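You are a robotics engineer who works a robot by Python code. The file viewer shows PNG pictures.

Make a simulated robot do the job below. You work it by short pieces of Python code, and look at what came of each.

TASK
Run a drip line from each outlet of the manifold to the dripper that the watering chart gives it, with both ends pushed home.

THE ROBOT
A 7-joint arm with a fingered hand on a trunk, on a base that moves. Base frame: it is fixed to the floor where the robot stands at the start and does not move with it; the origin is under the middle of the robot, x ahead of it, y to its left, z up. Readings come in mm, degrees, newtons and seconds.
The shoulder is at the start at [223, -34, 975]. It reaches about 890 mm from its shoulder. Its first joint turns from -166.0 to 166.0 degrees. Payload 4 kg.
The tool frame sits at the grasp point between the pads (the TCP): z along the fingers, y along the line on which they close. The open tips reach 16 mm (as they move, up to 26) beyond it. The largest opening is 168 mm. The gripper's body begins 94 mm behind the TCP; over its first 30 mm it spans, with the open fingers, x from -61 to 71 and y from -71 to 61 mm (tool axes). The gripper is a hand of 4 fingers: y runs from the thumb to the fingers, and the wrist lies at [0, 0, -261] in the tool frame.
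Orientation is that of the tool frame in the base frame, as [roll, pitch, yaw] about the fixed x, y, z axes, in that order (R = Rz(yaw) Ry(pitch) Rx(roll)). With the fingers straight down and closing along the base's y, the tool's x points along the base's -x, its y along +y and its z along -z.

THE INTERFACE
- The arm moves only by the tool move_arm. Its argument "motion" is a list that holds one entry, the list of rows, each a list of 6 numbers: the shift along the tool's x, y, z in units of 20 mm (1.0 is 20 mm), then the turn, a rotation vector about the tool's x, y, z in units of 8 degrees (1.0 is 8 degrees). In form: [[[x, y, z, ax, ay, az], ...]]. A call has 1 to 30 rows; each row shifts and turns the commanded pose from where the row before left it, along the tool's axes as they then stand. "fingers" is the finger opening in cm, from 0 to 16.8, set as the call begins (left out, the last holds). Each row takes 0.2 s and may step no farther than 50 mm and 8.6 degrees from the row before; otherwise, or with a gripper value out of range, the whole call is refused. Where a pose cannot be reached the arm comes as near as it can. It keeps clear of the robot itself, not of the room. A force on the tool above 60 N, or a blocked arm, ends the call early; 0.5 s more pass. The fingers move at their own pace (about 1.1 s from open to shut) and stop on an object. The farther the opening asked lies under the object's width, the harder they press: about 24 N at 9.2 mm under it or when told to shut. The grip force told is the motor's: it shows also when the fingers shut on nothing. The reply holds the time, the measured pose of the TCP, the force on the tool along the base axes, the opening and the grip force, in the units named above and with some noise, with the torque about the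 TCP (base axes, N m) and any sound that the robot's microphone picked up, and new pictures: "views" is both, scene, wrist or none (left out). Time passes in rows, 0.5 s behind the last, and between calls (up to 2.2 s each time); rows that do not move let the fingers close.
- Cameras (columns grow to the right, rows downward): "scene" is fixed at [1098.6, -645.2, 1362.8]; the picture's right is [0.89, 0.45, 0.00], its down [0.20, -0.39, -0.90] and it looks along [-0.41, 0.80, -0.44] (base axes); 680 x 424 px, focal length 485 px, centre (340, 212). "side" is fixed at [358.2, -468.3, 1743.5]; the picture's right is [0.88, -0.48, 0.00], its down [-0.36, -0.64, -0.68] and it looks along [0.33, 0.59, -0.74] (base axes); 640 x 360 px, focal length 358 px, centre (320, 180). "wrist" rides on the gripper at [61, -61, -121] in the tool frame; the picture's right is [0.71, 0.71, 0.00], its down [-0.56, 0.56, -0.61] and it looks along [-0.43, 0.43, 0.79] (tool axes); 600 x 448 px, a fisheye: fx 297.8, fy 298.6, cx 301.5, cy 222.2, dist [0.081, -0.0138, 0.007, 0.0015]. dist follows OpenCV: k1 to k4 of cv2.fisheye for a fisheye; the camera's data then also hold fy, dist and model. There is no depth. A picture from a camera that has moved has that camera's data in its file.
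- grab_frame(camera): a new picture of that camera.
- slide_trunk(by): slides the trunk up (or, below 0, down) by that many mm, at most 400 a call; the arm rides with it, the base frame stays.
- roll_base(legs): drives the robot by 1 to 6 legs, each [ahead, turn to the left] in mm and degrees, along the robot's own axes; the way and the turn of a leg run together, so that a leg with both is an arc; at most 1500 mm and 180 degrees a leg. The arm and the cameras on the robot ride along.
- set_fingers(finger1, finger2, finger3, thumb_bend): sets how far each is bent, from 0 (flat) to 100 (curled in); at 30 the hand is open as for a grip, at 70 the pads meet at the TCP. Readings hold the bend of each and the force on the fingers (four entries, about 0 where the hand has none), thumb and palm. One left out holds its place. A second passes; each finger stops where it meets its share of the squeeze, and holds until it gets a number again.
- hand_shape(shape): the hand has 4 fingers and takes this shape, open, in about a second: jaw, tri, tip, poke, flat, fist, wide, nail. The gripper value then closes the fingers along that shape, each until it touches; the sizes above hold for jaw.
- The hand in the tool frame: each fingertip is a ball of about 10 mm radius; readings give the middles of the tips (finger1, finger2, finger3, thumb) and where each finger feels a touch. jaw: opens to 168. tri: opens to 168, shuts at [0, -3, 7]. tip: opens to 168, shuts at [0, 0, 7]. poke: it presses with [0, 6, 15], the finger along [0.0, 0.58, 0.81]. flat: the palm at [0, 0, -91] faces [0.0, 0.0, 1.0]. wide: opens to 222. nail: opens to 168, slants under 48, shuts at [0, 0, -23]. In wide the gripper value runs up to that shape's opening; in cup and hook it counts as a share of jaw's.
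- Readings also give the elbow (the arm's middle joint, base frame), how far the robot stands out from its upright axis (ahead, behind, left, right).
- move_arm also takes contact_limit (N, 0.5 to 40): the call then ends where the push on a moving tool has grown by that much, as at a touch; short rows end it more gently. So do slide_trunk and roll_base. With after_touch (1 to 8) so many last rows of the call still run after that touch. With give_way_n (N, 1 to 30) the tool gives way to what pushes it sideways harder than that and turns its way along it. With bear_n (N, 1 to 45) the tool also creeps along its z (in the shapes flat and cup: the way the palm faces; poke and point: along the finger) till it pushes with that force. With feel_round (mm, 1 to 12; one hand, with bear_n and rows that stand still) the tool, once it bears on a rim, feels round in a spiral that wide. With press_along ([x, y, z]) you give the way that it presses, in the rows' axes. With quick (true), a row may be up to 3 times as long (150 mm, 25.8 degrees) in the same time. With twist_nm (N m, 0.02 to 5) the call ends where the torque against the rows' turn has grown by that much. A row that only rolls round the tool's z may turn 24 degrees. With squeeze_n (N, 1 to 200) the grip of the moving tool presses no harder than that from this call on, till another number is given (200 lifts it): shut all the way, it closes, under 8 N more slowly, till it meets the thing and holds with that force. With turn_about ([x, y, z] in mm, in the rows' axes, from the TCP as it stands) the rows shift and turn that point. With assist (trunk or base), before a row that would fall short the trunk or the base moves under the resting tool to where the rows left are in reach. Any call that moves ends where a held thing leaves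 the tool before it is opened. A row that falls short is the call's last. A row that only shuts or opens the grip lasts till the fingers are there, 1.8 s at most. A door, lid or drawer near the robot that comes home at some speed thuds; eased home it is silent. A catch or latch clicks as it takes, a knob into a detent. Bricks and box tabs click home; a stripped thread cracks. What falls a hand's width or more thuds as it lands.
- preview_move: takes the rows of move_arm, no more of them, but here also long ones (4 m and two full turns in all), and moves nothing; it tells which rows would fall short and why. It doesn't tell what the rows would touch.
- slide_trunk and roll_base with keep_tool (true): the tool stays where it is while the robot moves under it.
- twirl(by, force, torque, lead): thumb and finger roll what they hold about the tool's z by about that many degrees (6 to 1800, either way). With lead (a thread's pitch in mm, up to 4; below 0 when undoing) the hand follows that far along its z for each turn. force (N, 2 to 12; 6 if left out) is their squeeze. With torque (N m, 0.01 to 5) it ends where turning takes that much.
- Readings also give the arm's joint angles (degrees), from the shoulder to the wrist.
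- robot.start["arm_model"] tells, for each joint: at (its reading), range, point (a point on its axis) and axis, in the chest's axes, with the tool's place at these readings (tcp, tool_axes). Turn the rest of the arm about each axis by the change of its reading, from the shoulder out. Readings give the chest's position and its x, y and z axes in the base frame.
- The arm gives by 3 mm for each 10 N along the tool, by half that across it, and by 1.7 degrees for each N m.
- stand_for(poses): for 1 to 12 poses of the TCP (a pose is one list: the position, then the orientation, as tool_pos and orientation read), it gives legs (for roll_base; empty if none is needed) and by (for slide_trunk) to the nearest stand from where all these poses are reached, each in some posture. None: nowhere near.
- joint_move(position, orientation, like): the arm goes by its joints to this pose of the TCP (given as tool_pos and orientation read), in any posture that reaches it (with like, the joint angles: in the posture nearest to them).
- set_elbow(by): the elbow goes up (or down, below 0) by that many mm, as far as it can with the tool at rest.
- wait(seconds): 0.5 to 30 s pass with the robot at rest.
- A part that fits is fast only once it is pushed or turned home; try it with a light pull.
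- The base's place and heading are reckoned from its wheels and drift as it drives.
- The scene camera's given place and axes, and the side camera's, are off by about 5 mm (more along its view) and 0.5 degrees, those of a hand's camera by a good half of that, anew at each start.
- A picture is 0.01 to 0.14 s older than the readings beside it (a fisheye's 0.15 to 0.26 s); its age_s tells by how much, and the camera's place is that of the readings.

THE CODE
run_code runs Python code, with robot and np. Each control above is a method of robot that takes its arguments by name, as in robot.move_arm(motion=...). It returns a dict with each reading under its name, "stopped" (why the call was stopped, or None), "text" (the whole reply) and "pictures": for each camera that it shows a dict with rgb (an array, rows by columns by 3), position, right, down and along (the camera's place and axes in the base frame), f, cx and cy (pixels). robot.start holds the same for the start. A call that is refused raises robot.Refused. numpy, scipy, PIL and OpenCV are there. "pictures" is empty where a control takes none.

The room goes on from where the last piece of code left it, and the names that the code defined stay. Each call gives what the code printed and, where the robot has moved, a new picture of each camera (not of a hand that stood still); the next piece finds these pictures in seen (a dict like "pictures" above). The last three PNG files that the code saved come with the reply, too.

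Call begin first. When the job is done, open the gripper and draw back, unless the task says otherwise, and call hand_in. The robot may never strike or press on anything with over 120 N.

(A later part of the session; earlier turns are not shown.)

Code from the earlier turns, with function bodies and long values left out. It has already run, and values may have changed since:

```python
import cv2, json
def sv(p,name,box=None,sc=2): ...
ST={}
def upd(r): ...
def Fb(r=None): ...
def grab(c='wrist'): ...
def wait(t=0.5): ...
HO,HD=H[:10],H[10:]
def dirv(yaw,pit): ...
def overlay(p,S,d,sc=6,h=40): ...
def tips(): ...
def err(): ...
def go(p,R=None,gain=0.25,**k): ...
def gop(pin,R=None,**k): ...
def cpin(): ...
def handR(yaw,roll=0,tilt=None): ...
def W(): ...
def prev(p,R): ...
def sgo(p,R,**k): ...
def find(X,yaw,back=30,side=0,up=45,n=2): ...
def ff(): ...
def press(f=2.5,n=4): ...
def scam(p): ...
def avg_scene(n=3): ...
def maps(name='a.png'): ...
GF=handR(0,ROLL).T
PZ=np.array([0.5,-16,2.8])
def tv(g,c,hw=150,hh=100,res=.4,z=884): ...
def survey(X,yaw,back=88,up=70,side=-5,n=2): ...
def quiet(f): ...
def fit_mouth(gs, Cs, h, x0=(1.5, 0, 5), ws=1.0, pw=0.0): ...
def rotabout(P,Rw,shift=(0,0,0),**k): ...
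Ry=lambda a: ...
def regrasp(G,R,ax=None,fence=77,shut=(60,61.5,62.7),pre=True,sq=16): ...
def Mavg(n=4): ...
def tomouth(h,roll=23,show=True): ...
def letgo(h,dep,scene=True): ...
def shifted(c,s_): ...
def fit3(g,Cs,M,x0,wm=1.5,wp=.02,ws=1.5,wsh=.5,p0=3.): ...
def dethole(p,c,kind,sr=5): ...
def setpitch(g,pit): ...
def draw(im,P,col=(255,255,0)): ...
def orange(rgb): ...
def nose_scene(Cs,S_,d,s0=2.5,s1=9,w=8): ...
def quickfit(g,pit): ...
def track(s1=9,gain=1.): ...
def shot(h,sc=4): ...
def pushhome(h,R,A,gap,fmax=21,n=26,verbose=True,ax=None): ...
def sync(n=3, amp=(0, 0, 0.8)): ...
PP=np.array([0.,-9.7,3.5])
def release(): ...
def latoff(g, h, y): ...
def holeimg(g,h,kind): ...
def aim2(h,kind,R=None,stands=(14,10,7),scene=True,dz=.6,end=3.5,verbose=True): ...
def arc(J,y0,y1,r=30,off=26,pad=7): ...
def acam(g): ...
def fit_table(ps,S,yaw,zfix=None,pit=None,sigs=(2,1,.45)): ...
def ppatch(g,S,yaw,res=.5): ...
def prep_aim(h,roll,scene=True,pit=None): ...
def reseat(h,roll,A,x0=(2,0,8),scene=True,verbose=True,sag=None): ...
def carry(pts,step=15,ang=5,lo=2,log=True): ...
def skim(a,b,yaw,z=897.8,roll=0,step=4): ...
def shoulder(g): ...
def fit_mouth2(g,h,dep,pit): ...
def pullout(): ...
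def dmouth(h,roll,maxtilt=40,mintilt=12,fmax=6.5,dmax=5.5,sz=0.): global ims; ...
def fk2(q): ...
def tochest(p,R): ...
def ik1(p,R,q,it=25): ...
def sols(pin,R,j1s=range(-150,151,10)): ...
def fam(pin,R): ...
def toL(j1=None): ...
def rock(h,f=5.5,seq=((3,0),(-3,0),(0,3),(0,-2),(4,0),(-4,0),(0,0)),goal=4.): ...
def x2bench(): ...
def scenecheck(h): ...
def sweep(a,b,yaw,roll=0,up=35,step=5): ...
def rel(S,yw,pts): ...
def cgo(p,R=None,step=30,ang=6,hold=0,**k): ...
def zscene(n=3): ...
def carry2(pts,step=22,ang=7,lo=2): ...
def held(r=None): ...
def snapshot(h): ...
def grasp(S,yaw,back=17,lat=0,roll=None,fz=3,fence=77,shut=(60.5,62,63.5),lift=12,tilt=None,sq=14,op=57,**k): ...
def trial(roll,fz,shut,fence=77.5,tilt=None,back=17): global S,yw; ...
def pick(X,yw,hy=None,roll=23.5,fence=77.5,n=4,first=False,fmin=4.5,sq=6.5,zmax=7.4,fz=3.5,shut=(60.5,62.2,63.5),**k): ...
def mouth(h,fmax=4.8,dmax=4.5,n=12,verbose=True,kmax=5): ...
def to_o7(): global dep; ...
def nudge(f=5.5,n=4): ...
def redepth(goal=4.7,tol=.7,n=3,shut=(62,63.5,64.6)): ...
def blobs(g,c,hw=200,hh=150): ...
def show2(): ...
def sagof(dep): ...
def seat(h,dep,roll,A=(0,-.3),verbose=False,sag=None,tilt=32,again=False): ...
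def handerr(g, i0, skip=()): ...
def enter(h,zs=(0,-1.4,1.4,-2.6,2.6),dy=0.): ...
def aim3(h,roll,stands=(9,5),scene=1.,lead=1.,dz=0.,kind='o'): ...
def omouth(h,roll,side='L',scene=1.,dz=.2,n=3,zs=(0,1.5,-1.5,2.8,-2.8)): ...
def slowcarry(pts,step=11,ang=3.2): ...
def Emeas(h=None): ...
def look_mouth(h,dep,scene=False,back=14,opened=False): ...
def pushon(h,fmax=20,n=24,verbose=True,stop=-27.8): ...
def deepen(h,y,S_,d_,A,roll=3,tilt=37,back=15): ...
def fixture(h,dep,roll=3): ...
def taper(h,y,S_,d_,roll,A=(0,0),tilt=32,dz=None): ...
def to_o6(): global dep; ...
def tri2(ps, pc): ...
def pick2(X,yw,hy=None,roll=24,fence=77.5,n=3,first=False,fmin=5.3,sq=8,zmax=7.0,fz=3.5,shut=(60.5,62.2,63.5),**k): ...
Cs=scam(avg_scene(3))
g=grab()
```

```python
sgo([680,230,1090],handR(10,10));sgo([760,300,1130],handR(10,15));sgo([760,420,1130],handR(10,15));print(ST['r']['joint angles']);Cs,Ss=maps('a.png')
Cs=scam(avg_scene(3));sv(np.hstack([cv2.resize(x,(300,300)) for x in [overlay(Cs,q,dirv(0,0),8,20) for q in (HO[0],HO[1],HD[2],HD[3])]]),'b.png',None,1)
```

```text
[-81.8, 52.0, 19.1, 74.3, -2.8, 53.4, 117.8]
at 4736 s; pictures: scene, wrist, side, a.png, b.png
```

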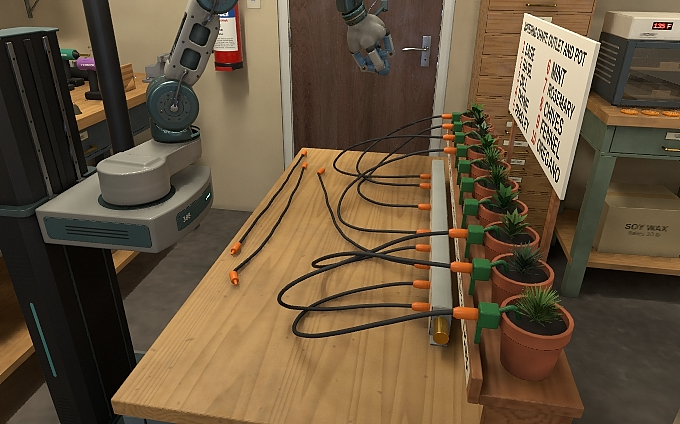

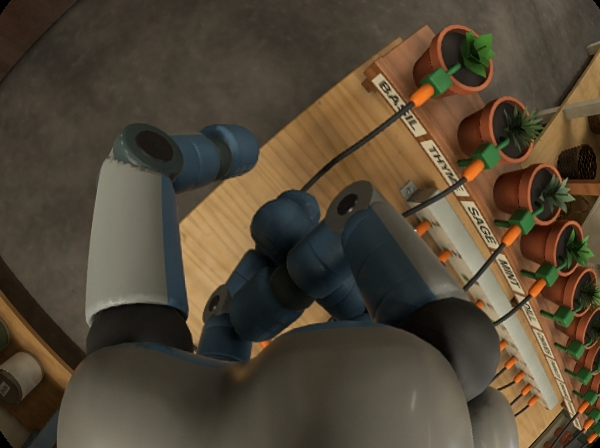

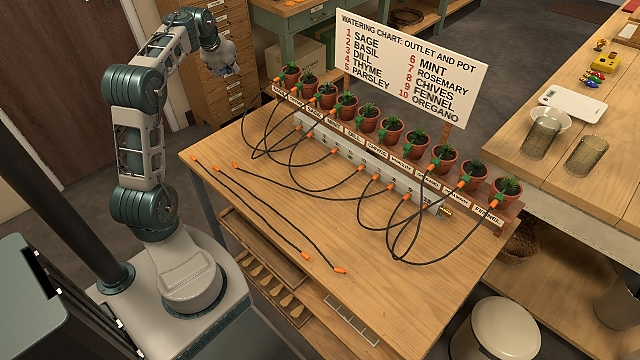

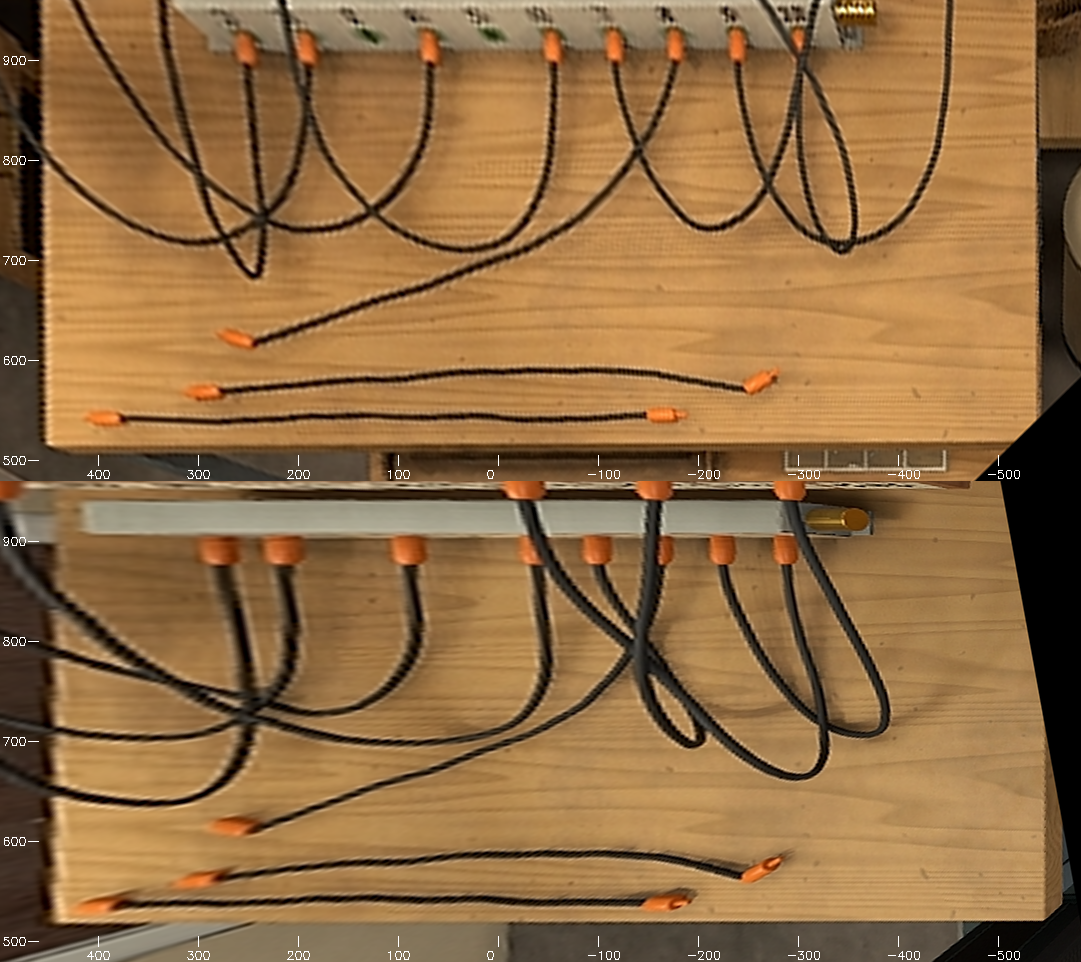

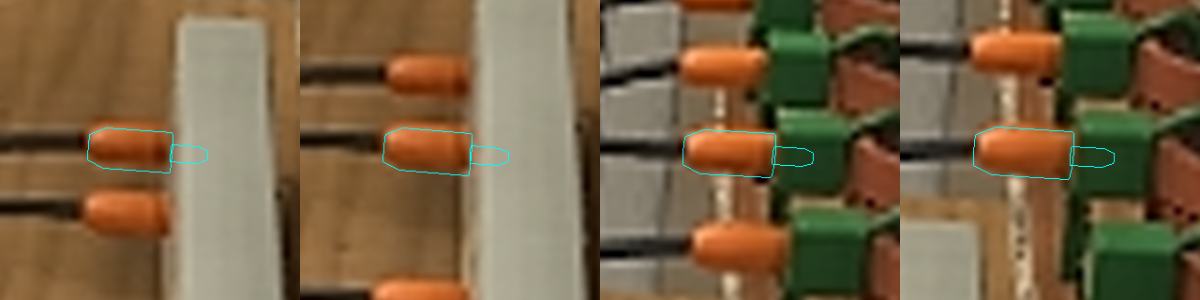

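```python
print(GF,PZ,PP,tips())
LA=tri2([(248,65),(253,140),(262,215),(260,265),(252,276),(225,235),(200,175),(178,90),(165,0)],[(225,565),(240,630),(250,700),(235,770),(200,797),(140,803),(70,793),(0,765)]);print(LA.round())
for Gp,yw_ in (([610,251,891],110),([590,245,891],112)):
    R_=handR(yw_,24);T=np.array(Gp)-R_@PZ;print(((LA-T)@R_).round()[4:])
```

```text
[[ 0.9 -0.2  0.5]
 [ 0.  -0.9 -0.4]
 [ 0.5  0.3 -0.8]] [  0.5 -16.    2.8] [ 0.  -9.7  3.5] [[-24.   -0.1 -53.7]
 [  0.3 -12.8 -24.7]
 [  2.2  -0.3  -3.2]
 [  0.5 -39.2   6.4]]
[[ 877.  230.  904.]
 [ 843.  235.  897.]
 [ 804.  235.  894.]
 [ 762.  230.  893.]
 [ 726.  227.  895.]
 [ 696.  225.  898.]
 [ 682.  227.  899.]
 [ 679.  235.  895.]
 [ 669.  202.  945.]
 [ 683.  201.  960.]
 [ 704.  200.  975.]
 [ 722.  191.  990.]
 [ 733.  167. 1010.]
 [ 744.  139. 1030.]
 [ 753.  111. 1050.]]
[[ -31.   75.  -67.]
 [ -28.   47.  -55.]
 [ -25.   36.  -48.]
 [ -19.   36.  -41.]
 [ -24.   -2.  -87.]
 [ -19.    3. -106.]
 [ -16.   15. -129.]
 [ -19.   21. -153.]
 [ -33.   15. -183.]
 [ -48.    7. -213.]
 [ -66.   -2. -244.]]
[[ -32.   92.  -76.]
 [ -28.   64.  -64.]
 [ -24.   53.  -57.]
 [ -18.   54.  -50.]
 [ -23.   15.  -95.]
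 [ -19.   20. -114.]
 [ -16.   31. -137.]
 [ -20.   36. -161.]
 [ -34.   30. -191.]
 [ -50.   21. -221.]
 [ -67.   12. -252.]]
at 4736 s; pictures: none, as the robot has not moved
```

```python
sgo([760,200,1130],handR(10,10));sgo([740,-90,1060],handR(10,0))
R_=handR(10,-12);t_=tips()[3]
for q_ in ([772,-84,892],[690,-105,892],[645,-112,892]): print(q_,fam(np.array(q_)-R_@t_+R_@PZ,R_)[1], ((tips()-t_)@R_.T).round()[:3].tolist())
sgo([720,-110,975],handR(10,0));wait(.5);g=grab();sv(tv(g,[740,-60],150,120,.5),'a.png',None,1)
```

```text
[772, -84, 892] (np.float64(28.362317234486298), array([-70. , 106.6,  26.1, 111. , -13.8,  13.1,  47.8])) [[-45.0, -38.0, 47.0], [-12.0, -23.0, 32.0], [3.0, -36.0, 17.0]]
[690, -105, 892] (np.float64(15.82995282219673), array([-60. , 112.4,  13.9, 131.2, -21. ,   9.2,  33.5])) [[-45.0, -38.0, 47.0], [-12.0, -23.0, 32.0], [3.0, -36.0, 17.0]]
[645, -112, 892] (np.float64(10.21617879490202), array([-60. , 122. ,  10.4, 136.8, -24.9,  10.3,  25.2])) [[-45.0, -38.0, 47.0], [-12.0, -23.0, 32.0], [3.0, -36.0, 17.0]]
at 4742 s; pictures: scene, wrist, side, a.png
```

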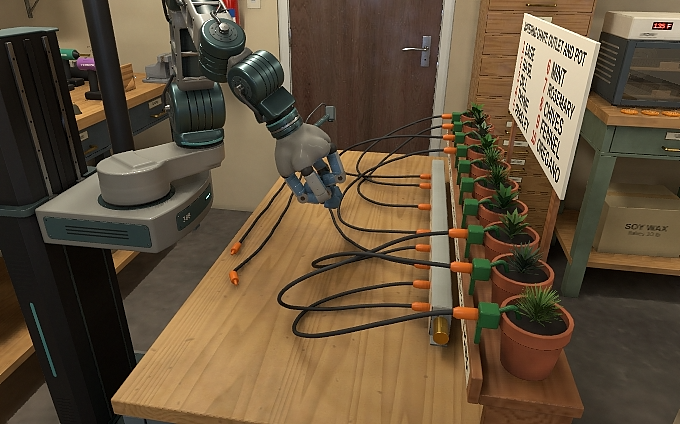

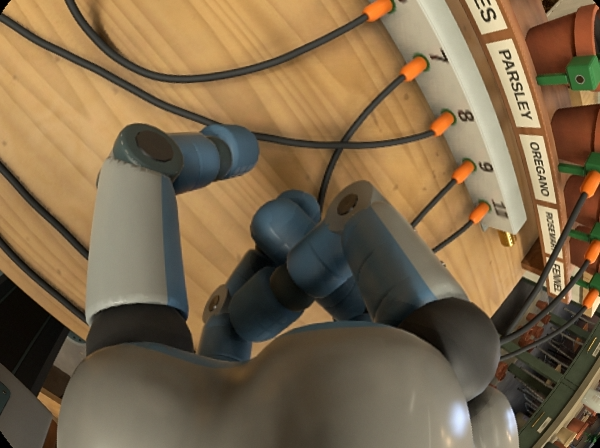

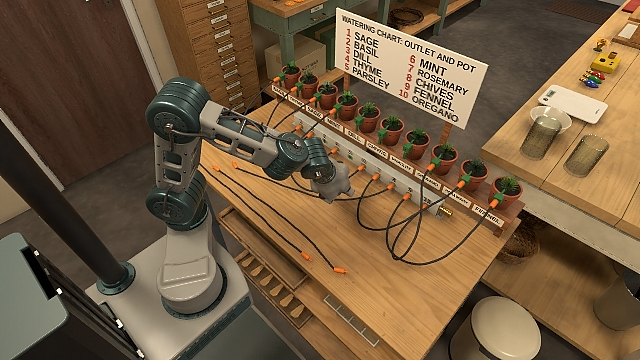

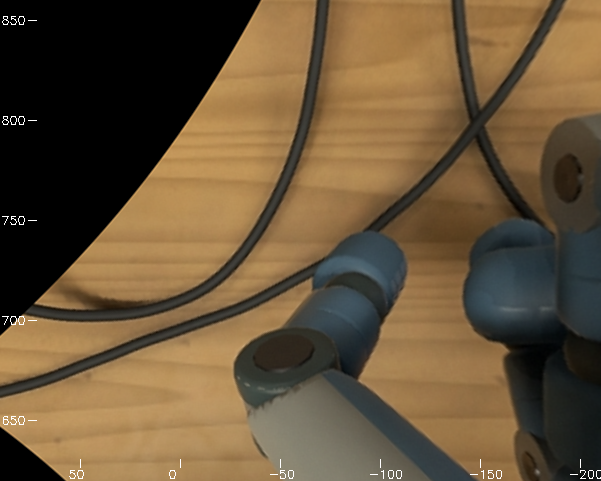

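```python
sweep([765,-80],[[715,-92],[672,-98]],10,roll=-12,up=60)
sgo([690,20,1050],handR(30,10));Cs,Ss=maps('a.png')
```

```text
thumb z 893.3 894
at 4754 s; pictures: scene, wrist, side, a.png
```

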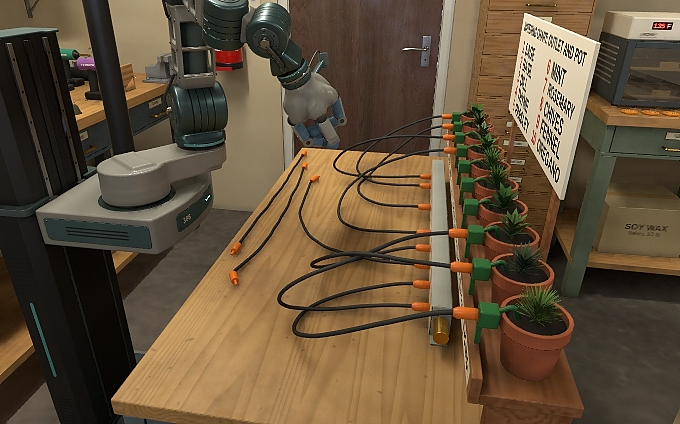

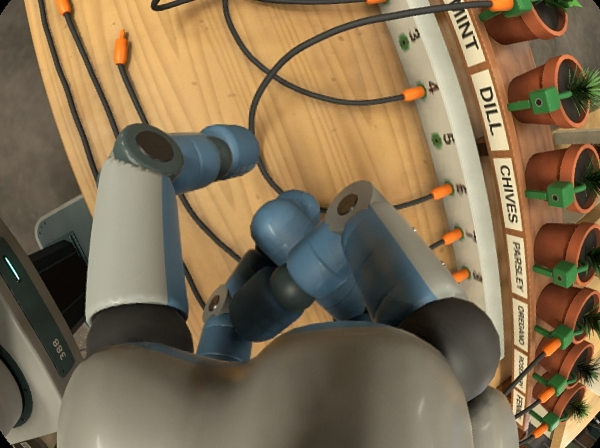

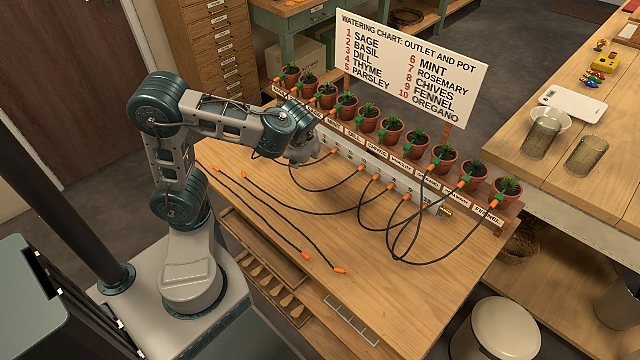

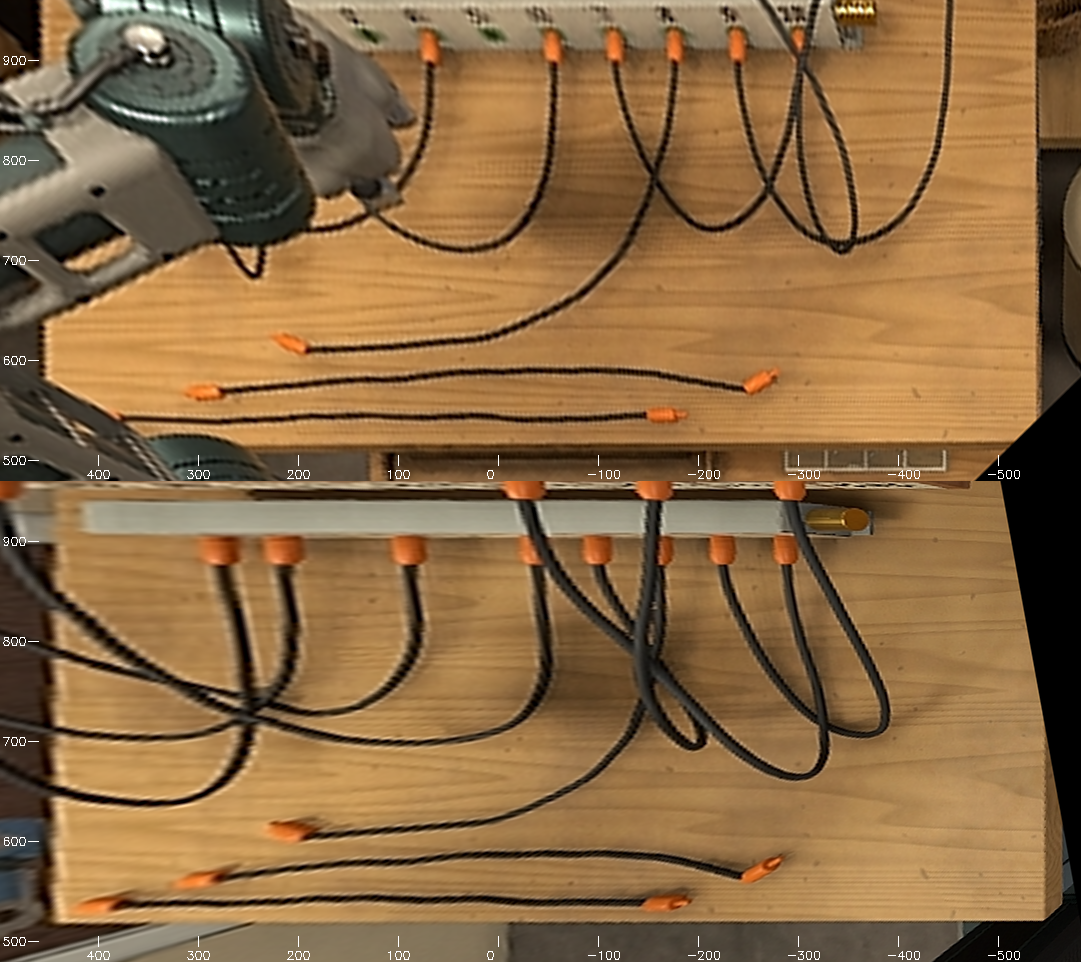

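```python
sgo([700,-80,1000],handR(10,0))
sweep([700,-82],[[668,-112],[640,-128]],10,roll=-12,up=60)
sgo([660,40,1020],handR(30,10));wait(.5);g=grab();print(blobs(g,[620,170],100,70));Cs,Ss=maps('a.png')
```

```text
thumb z 892.6 893.2
[(array([597.2, 165.8]), np.float64(69.82578791013503), np.int32(1404))]
at 4766 s; pictures: scene, wrist, side, a.png
```

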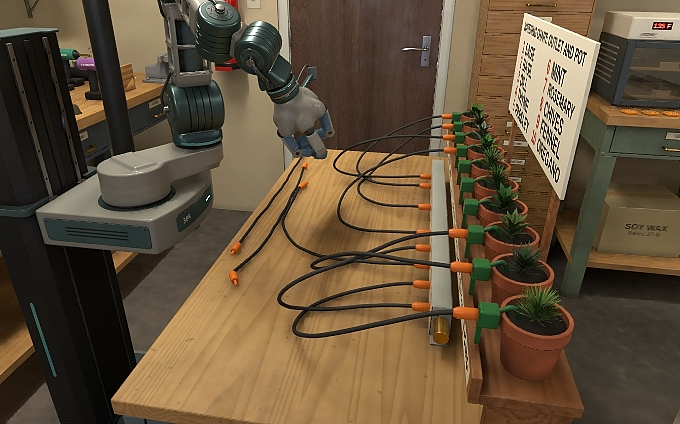

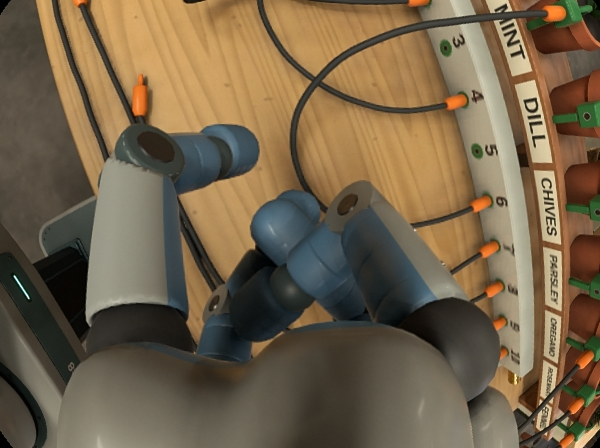

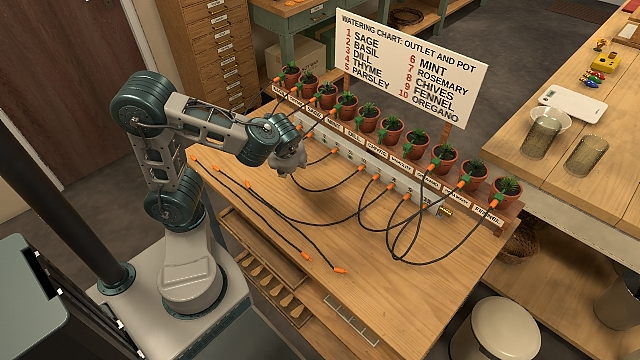

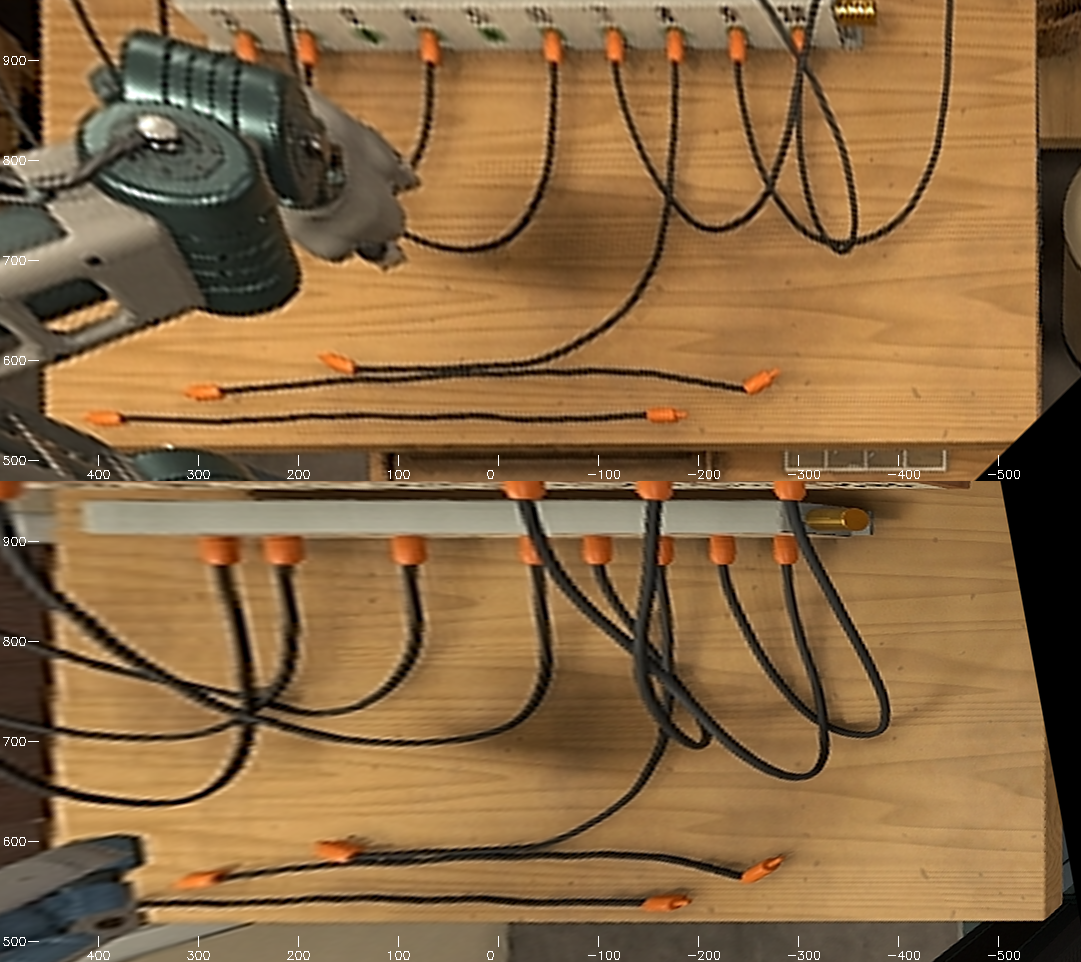

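```python
R_=handR(65,-12);t_=tips()[3]
for q_ in ([598,210,892],[566,190,892],[568,140,892]): print(q_,fam(np.array(q_)-R_@t_+R_@PZ,R_)[1])
sgo([625,170,985],handR(65,0))
sweep([600,212],[[567,198],[567,165],[568,140],[590,136],[612,132]],65,roll=-12,up=50)
S,yw,hy=survey([628,160],82,up=55,back=55,side=5);sv(ST['P'],'a.png',None,1.5)
```

```text
[598, 210, 892] (np.float64(16.610025446323903), array([-100. ,  110.9,   14. ,  130.4,  -26.7,   14.2,   23.5]))
[566, 190, 892] (np.float64(11.323833583436283), array([-110. ,  123.7,   13.6,  131.2,  -27.8,   14.9,   21.2]))
[568, 140, 892] (np.float64(7.236271248158957), array([-100. ,  127.8,   12.1,  134.3,  -32.4,   19.4,    9.9]))
thumb z 891.4 891.5
Traceback (most recent call last):
  File "code298", line 5, in <module>
    S,yw,hy=survey([628,160],82,up=55,back=55,side=5);sv(ST['P'],'a.png',None,1.5)
            ~~~~~~^^^^^^^^^^^^^^^^^^^^^^^^^^^^^^^^^^^
  File "code92", line 15, in survey
    x,e=fit_table([g],b[1]+11*d,yaw,zfix=ZP,sigs=(3,1.5,.45));dd=np.linalg.norm(x[:2]-X[:2]);dy=abs(x[3]-yaw);X,yaw=x[:3],x[3]
                      ~^^^
TypeError: 'NoneType' object is not subscriptable
at 4784 s; pictures: scene, wrist, side
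```

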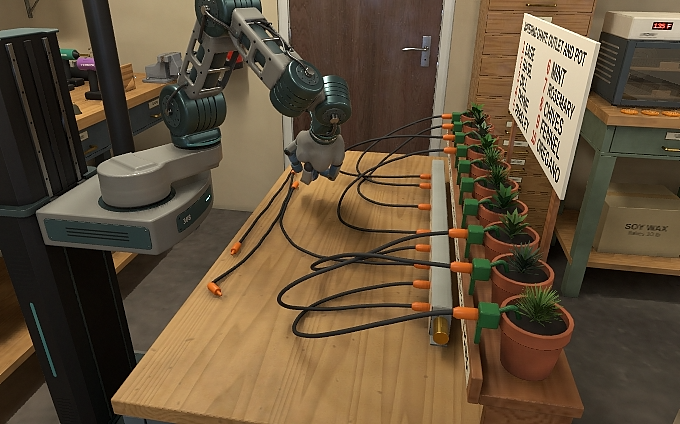

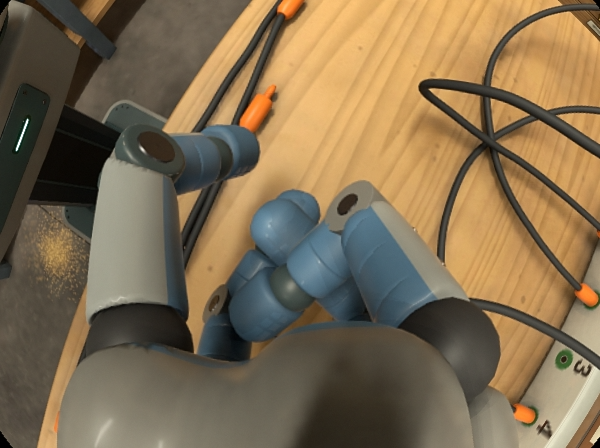

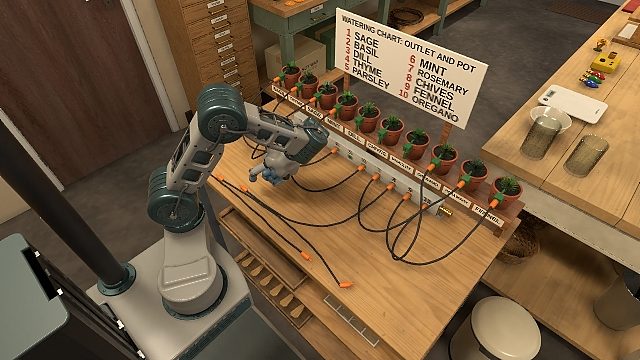

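```python
sgo([600,90,1000],handR(70,18));wait(.5);g=grab();print(blobs(g,[600,190],120,90));a_=tv(g,[610,170],170,110,.4)
sv(a_,'b.png',None,1)
sgo([720,100,1110],handR(20,15));sgo([760,420,1130],handR(10,15));Cs,Ss=maps('a.png')
```

```text
[(array([571.7, 162.6]), np.float64(89.2199140681062), np.int32(1323)), (array([545.9, 256.1]), np.float64(90.97430881116283), np.int32(1344))]
at 4791 s; pictures: scene, wrist, side, b.png, a.png
```

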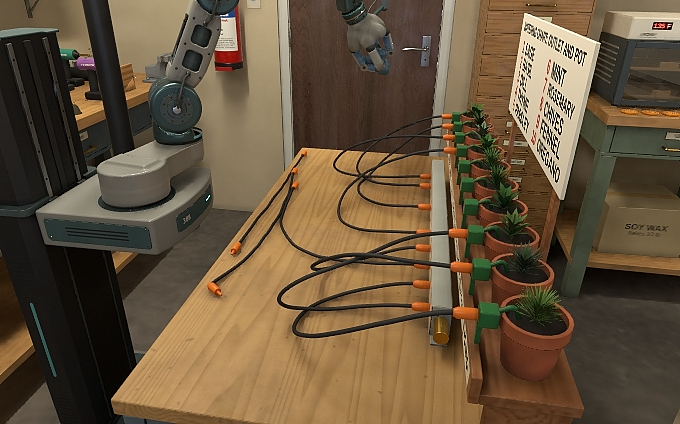

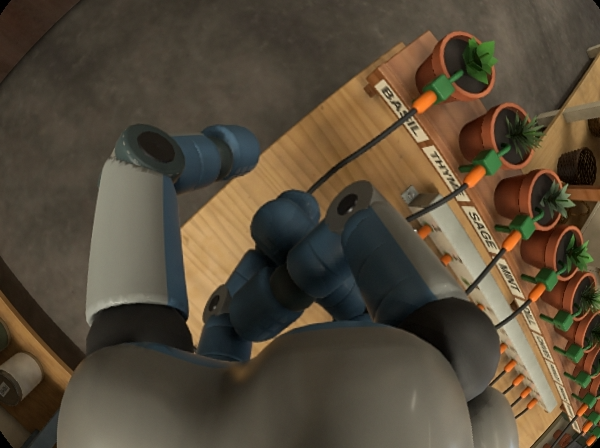

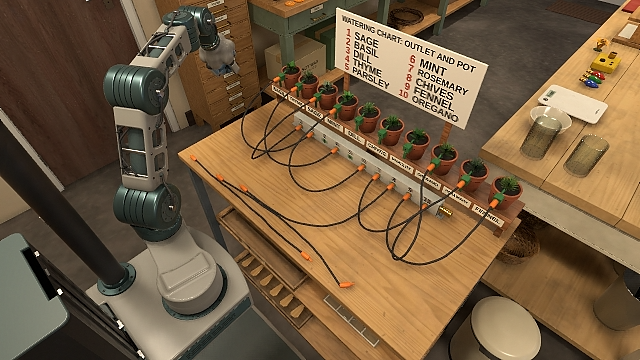

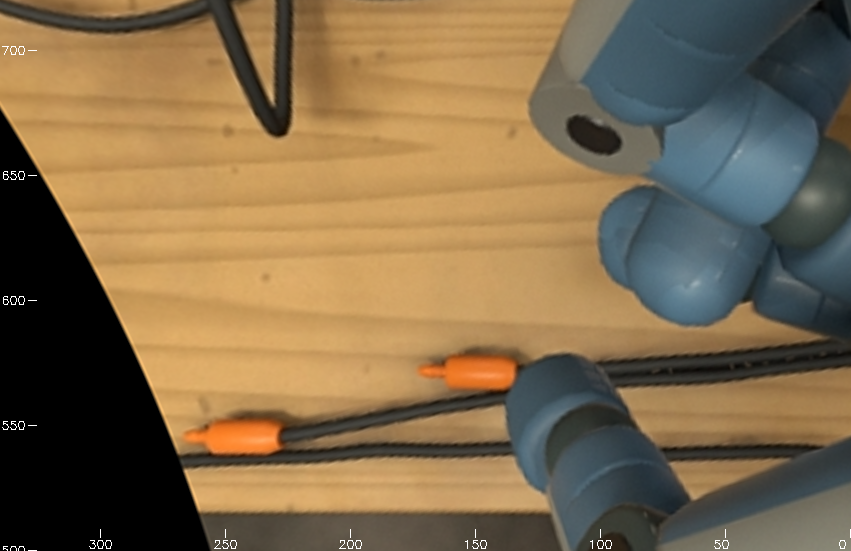

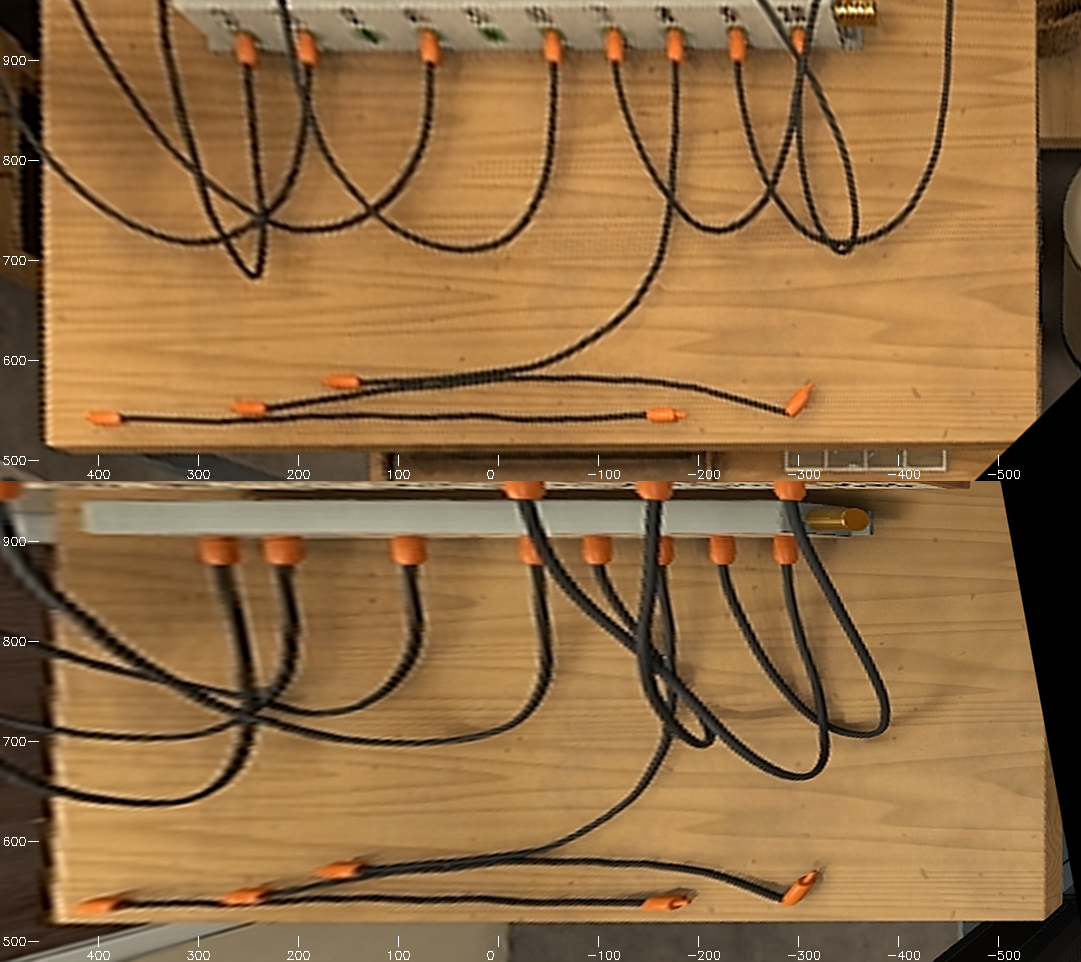

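```python
for q_ in ([572,146,891],[610,146,891],[600,110,940]): print(q_,fam(np.array(q_,float),handR(90,25)))
sgo([740,200,1130],handR(30,15));sgo([640,90,1030],handR(75,20))
S,yw=find([571.7,162.6],89,n=2)
G=S-17*dirv(yw,0);R_=handR(90,26)
sgo([G[0]+2,G[1]-2,915],R_,squeeze_n=8);upd(robot.set_fingers(finger3=77.5,thumb_bend=57))
sgo([G[0]+2,G[1]-2,898],R_);print(W(),Fb())
quiet(lambda:gop([G[0]+2,G[1]-2,884],R_,step=2,contact_limit=1.5,gain=0));wait(.5);print(W(),Fb(),ff())
g=grab();sv(tv(g,[590,150],70,60,.2),'a.png',None,1)
```

```text
[572, 146, 891] ((np.float64(35.221938152255674), array([ 60. , -83.6,  37.8, 103.3, -48.8,  36.2,  62.3])), (np.float64(37.30526119806683), array([-70. ,  93.5,  34.1, 109.7, -45.1,  63. ,  20.3])))
[610, 146, 891] ((np.float64(36.14650587742952), array([ 40. , -58.6,  33.9, 110.8, -47.9,  36.8,  55.6])), (np.float64(36.32175977688992), array([-60. ,  81.5,  35.9, 106.8, -47.7,  62.6,  24.5])))
[600, 110, 940] ((np.float64(30.69572971129962), array([ 40. , -52.7,  23.3, 116.3, -52.2,  43.6,  56.7])), (np.float64(31.782419509179192), array([-50. ,  77.2,  25. , 113.4, -52.2,  68.7,  25.5])))
plug [572.4 159.9 886.3] 87.7 0.18 [-53.3, 79.4, 18.8, 123.4, -45.0, 63.3, 18.4]
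[[590.9 139.4 896.4]
 [551.9 143.6 903.8]] [ 0.4  0.9 -0.1]
[[591.5 139.3 891.2]
 [552.2 143.4 897.5]] [ 0.4  0.  -0. ] (0.1, 0.1)
at 4801 s; pictures: scene, wrist, side, a.png
```

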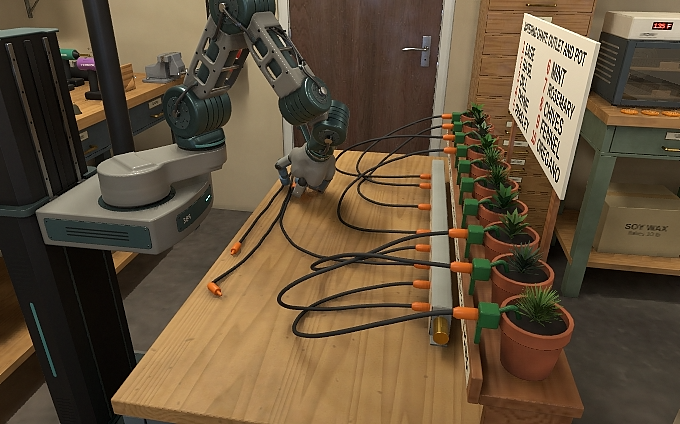

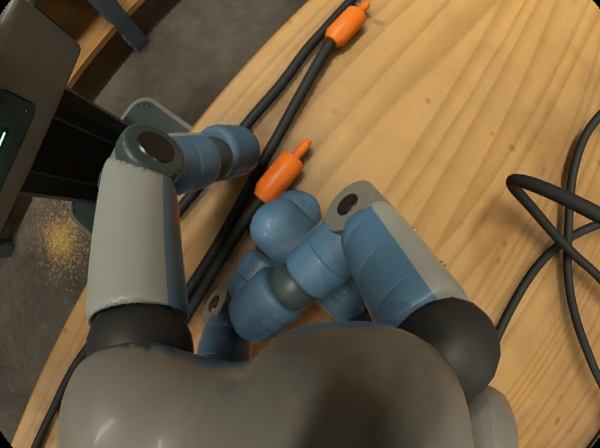

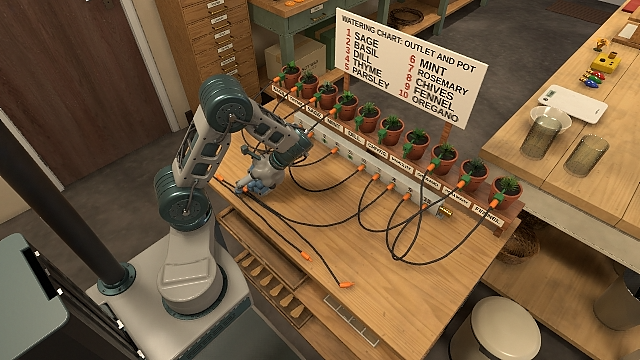

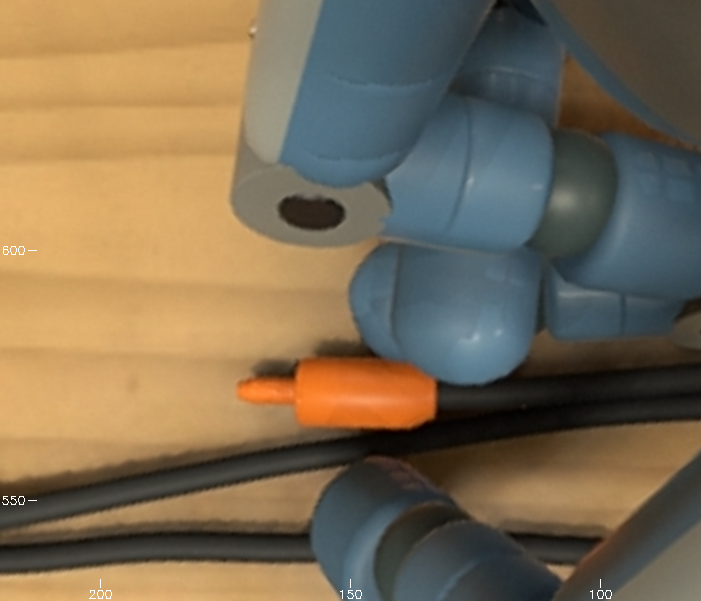

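```python
c=cpin();print(c,err())
gop(c+[14,0,0],R_,step=3,gain=0);gop(c+[38,0,0],handR(88,24.5),step=3,gain=0);wait(.5);print(W(),Fb(),ff())
g=grab();sv(tv(g,[600,150],70,60,.2),'a.png',None,1)
```

```text
[573.8 141.  891.4] [ 0.6 -0.2  0.1 -0.   0.2 -0.1]
[[629.  138.6 894.4]
 [591.2 142.6 901.7]] [-1.1 -1.3  6.4] (0.0, 8.4)
at 4805 s; pictures: scene, wrist, side, a.png
```

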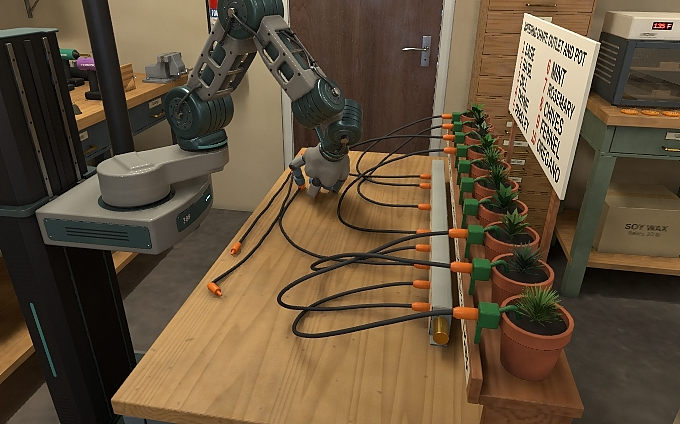

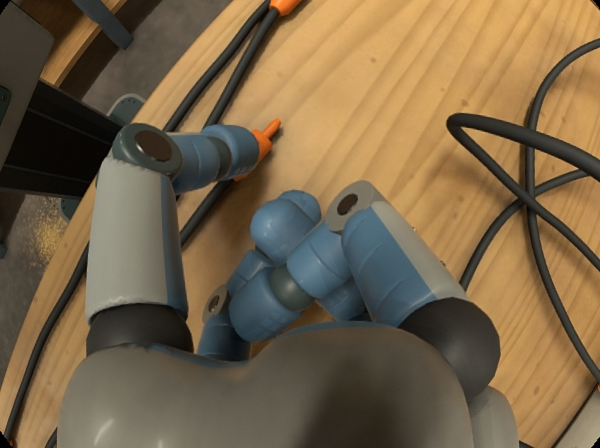

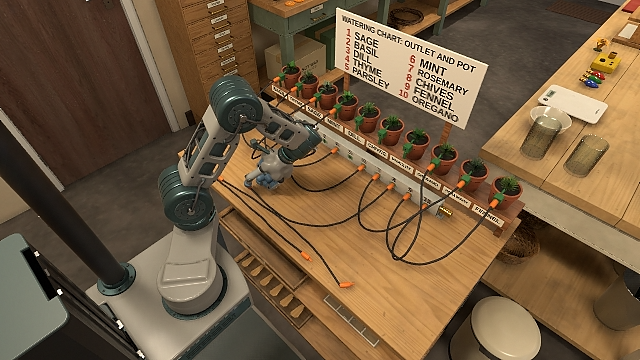

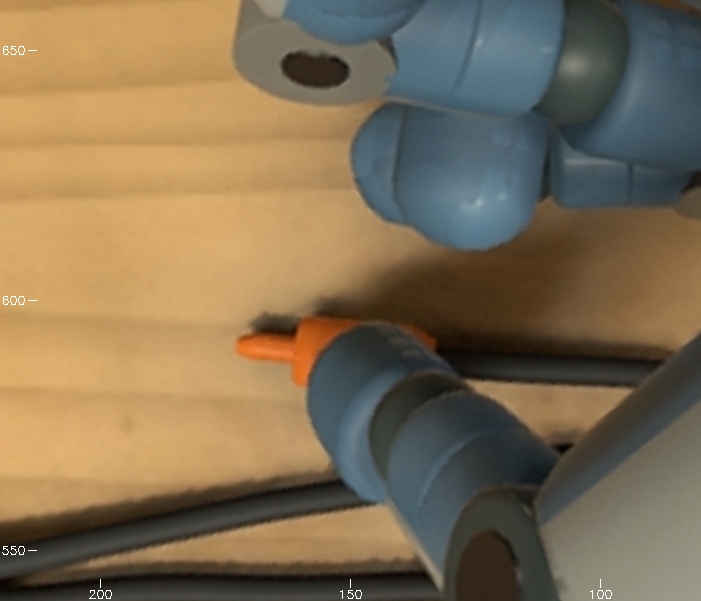

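```python
c=cpin();print(c)
gop(c+[-17,0,0],handR(88,24),step=3,gain=0,hold=1);print(W()[1],Fb(),ff(),ST['r']['touch'][3])
for i,(dv,ro) in enumerate(((-3,22.5),(2,21),(-3,20),(1,19.5))):
    gop(c+[-17,dv,0],handR(88,ro),step=2,gain=0,hold=1);print(W().round(1).tolist(),Fb(),ff(),ST['r']['touch'][3])
g=grab();sv(tv(g,[600,150],70,60,.2),'a.png',None,1)
```

```text
[611.8 141.  891.4]
[571.6 143.2 897.8] [-1.1  0.2  3.4] (0.0, 3.0) [-1.9, -31.3, 12.4]
[[611.8, 137.1, 894.2], [573.9, 143.0, 897.3]] [ 0.2 -0.3  0. ] (0.1, 0.4) [-2.1, -28.1, 8.9]
Traceback (most recent call last):
  File "code302", line 4, in <module>
    gop(c+[-17,dv,0],handR(88,ro),step=2,gain=0,hold=1);print(W().round(1).tolist(),Fb(),ff(),ST['r']['touch'][3])
                                                                                              ~~~~~~~^^^^^^^^^
KeyError: 'touch'
at 4809 s; pictures: scene, wrist, side
```

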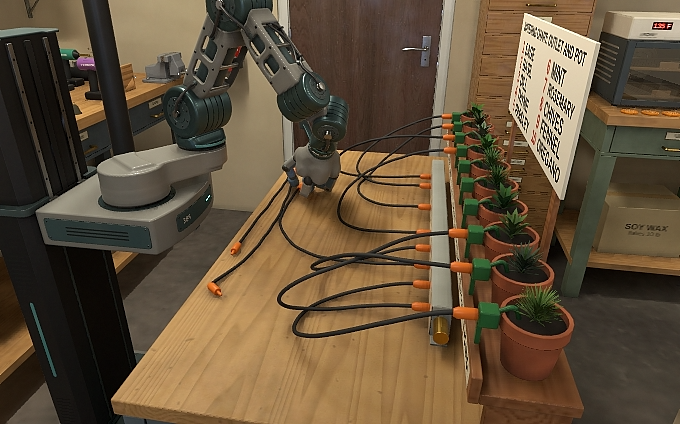

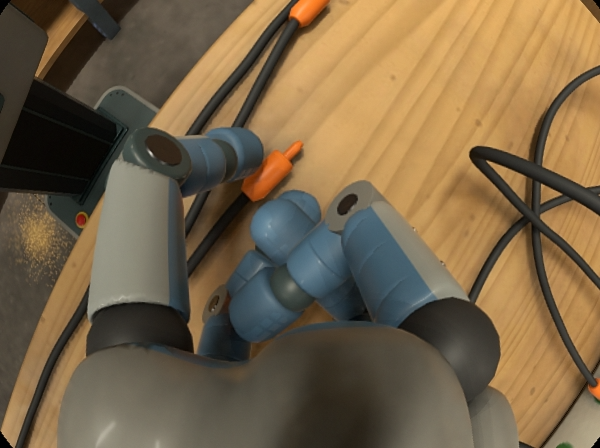

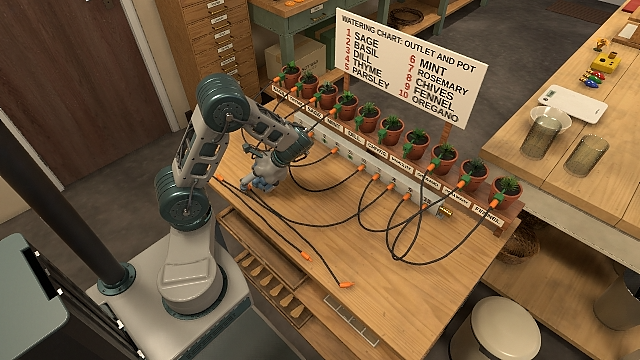

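```python
wait(.5);print(W().round(1).tolist(),Fb(),ff(),ST['r']['bend'],cpin(),err())
g=grab();sv(tv(g,[600,150],70,60,.2),'a.png',None,1);print(blobs(g,[600,150],60,50))
```

```text
[[612.1, 141.5, 892.7], [575.3, 145.7, 894.0]] [ 0.  -0.3 -0. ] (0.0, 0.0) [100.0, 86.0, 77.0, 58.0] [594.8 143.  891.4] [0.4 0.6 0.  0.2 0.4 0.1]
[(array([589.2, 139.1]), np.float64(-91.78244374176707), np.int32(1070))]
at 4810 s; pictures: scene, wrist, side, a.png
```

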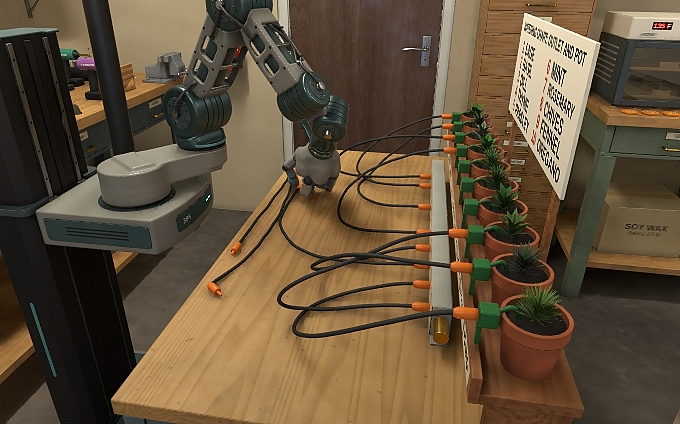

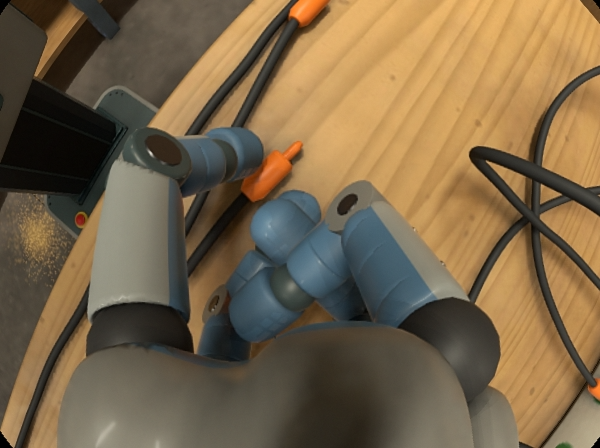

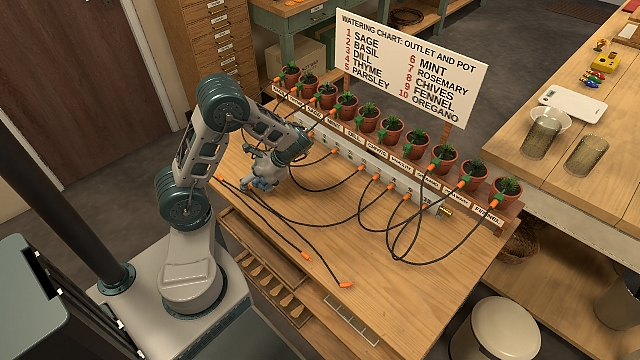

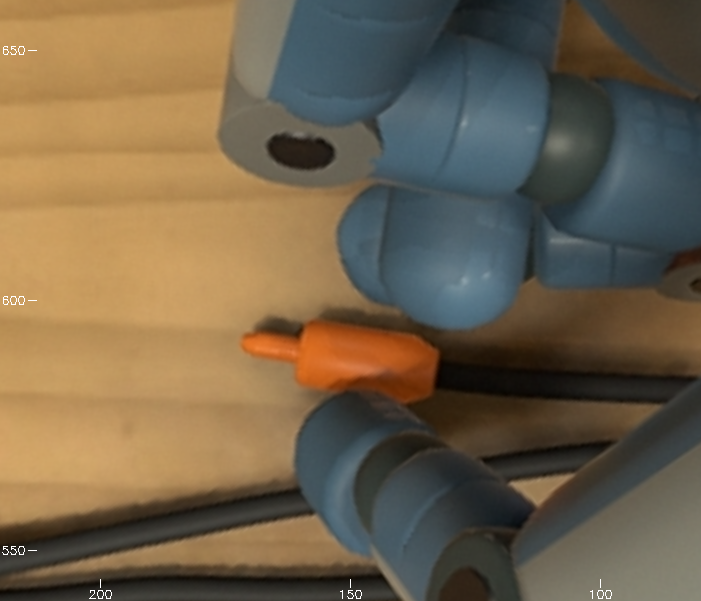

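```python
upd(robot.set_fingers(thumb_bend=60));print(W().round(1).tolist(),Fb(),ff())
gop([593.5,143,891],handR(87,23.5),step=2,gain=0,hold=1);print(W().round(1).tolist(),Fb(),ff())
press(3.2);print(W().round(1).tolist(),Fb(),ff())
for b_ in (62.2,63.5): upd(robot.set_fingers(thumb_bend=b_));print(W().round(1).tolist(),Fb(),ff())
go(ST['cp']+[0,0,6],gain=0,step=4);print(ff(),ST['r']['bend'],Mavg(3))
```

```text
[[612.1, 141.4, 892.7], [581.3, 145.4, 892.8]] [-0.1  0.1  0.3] (0.0, 0.1)
[[610.2, 141.4, 892.4], [579.6, 145.8, 894.6]] [ 0.2 -0.6  1.2] (0.1, 0.0)
[[611.1, 140.0, 889.9], [579.4, 144.6, 891.4]] [-0.7 -0.3  3.1] (4.2, 0.0)
[[610.9, 141.0, 890.3], [581.7, 146.0, 889.5]] [-1.1  0.3  4.2] (4.4, 8.3)
[[610.9, 140.9, 890.2], [581.7, 146.0, 889.4]] [-2.   0.1  5.1] (4.5, 8.6)
(6.7, 5.7) [100.0, 87.0, 77.0, 63.0] [  3.2  -4.7   1.1  -0.  -19.1   7. ]
at 4819 s; pictures: scene, wrist, side
```

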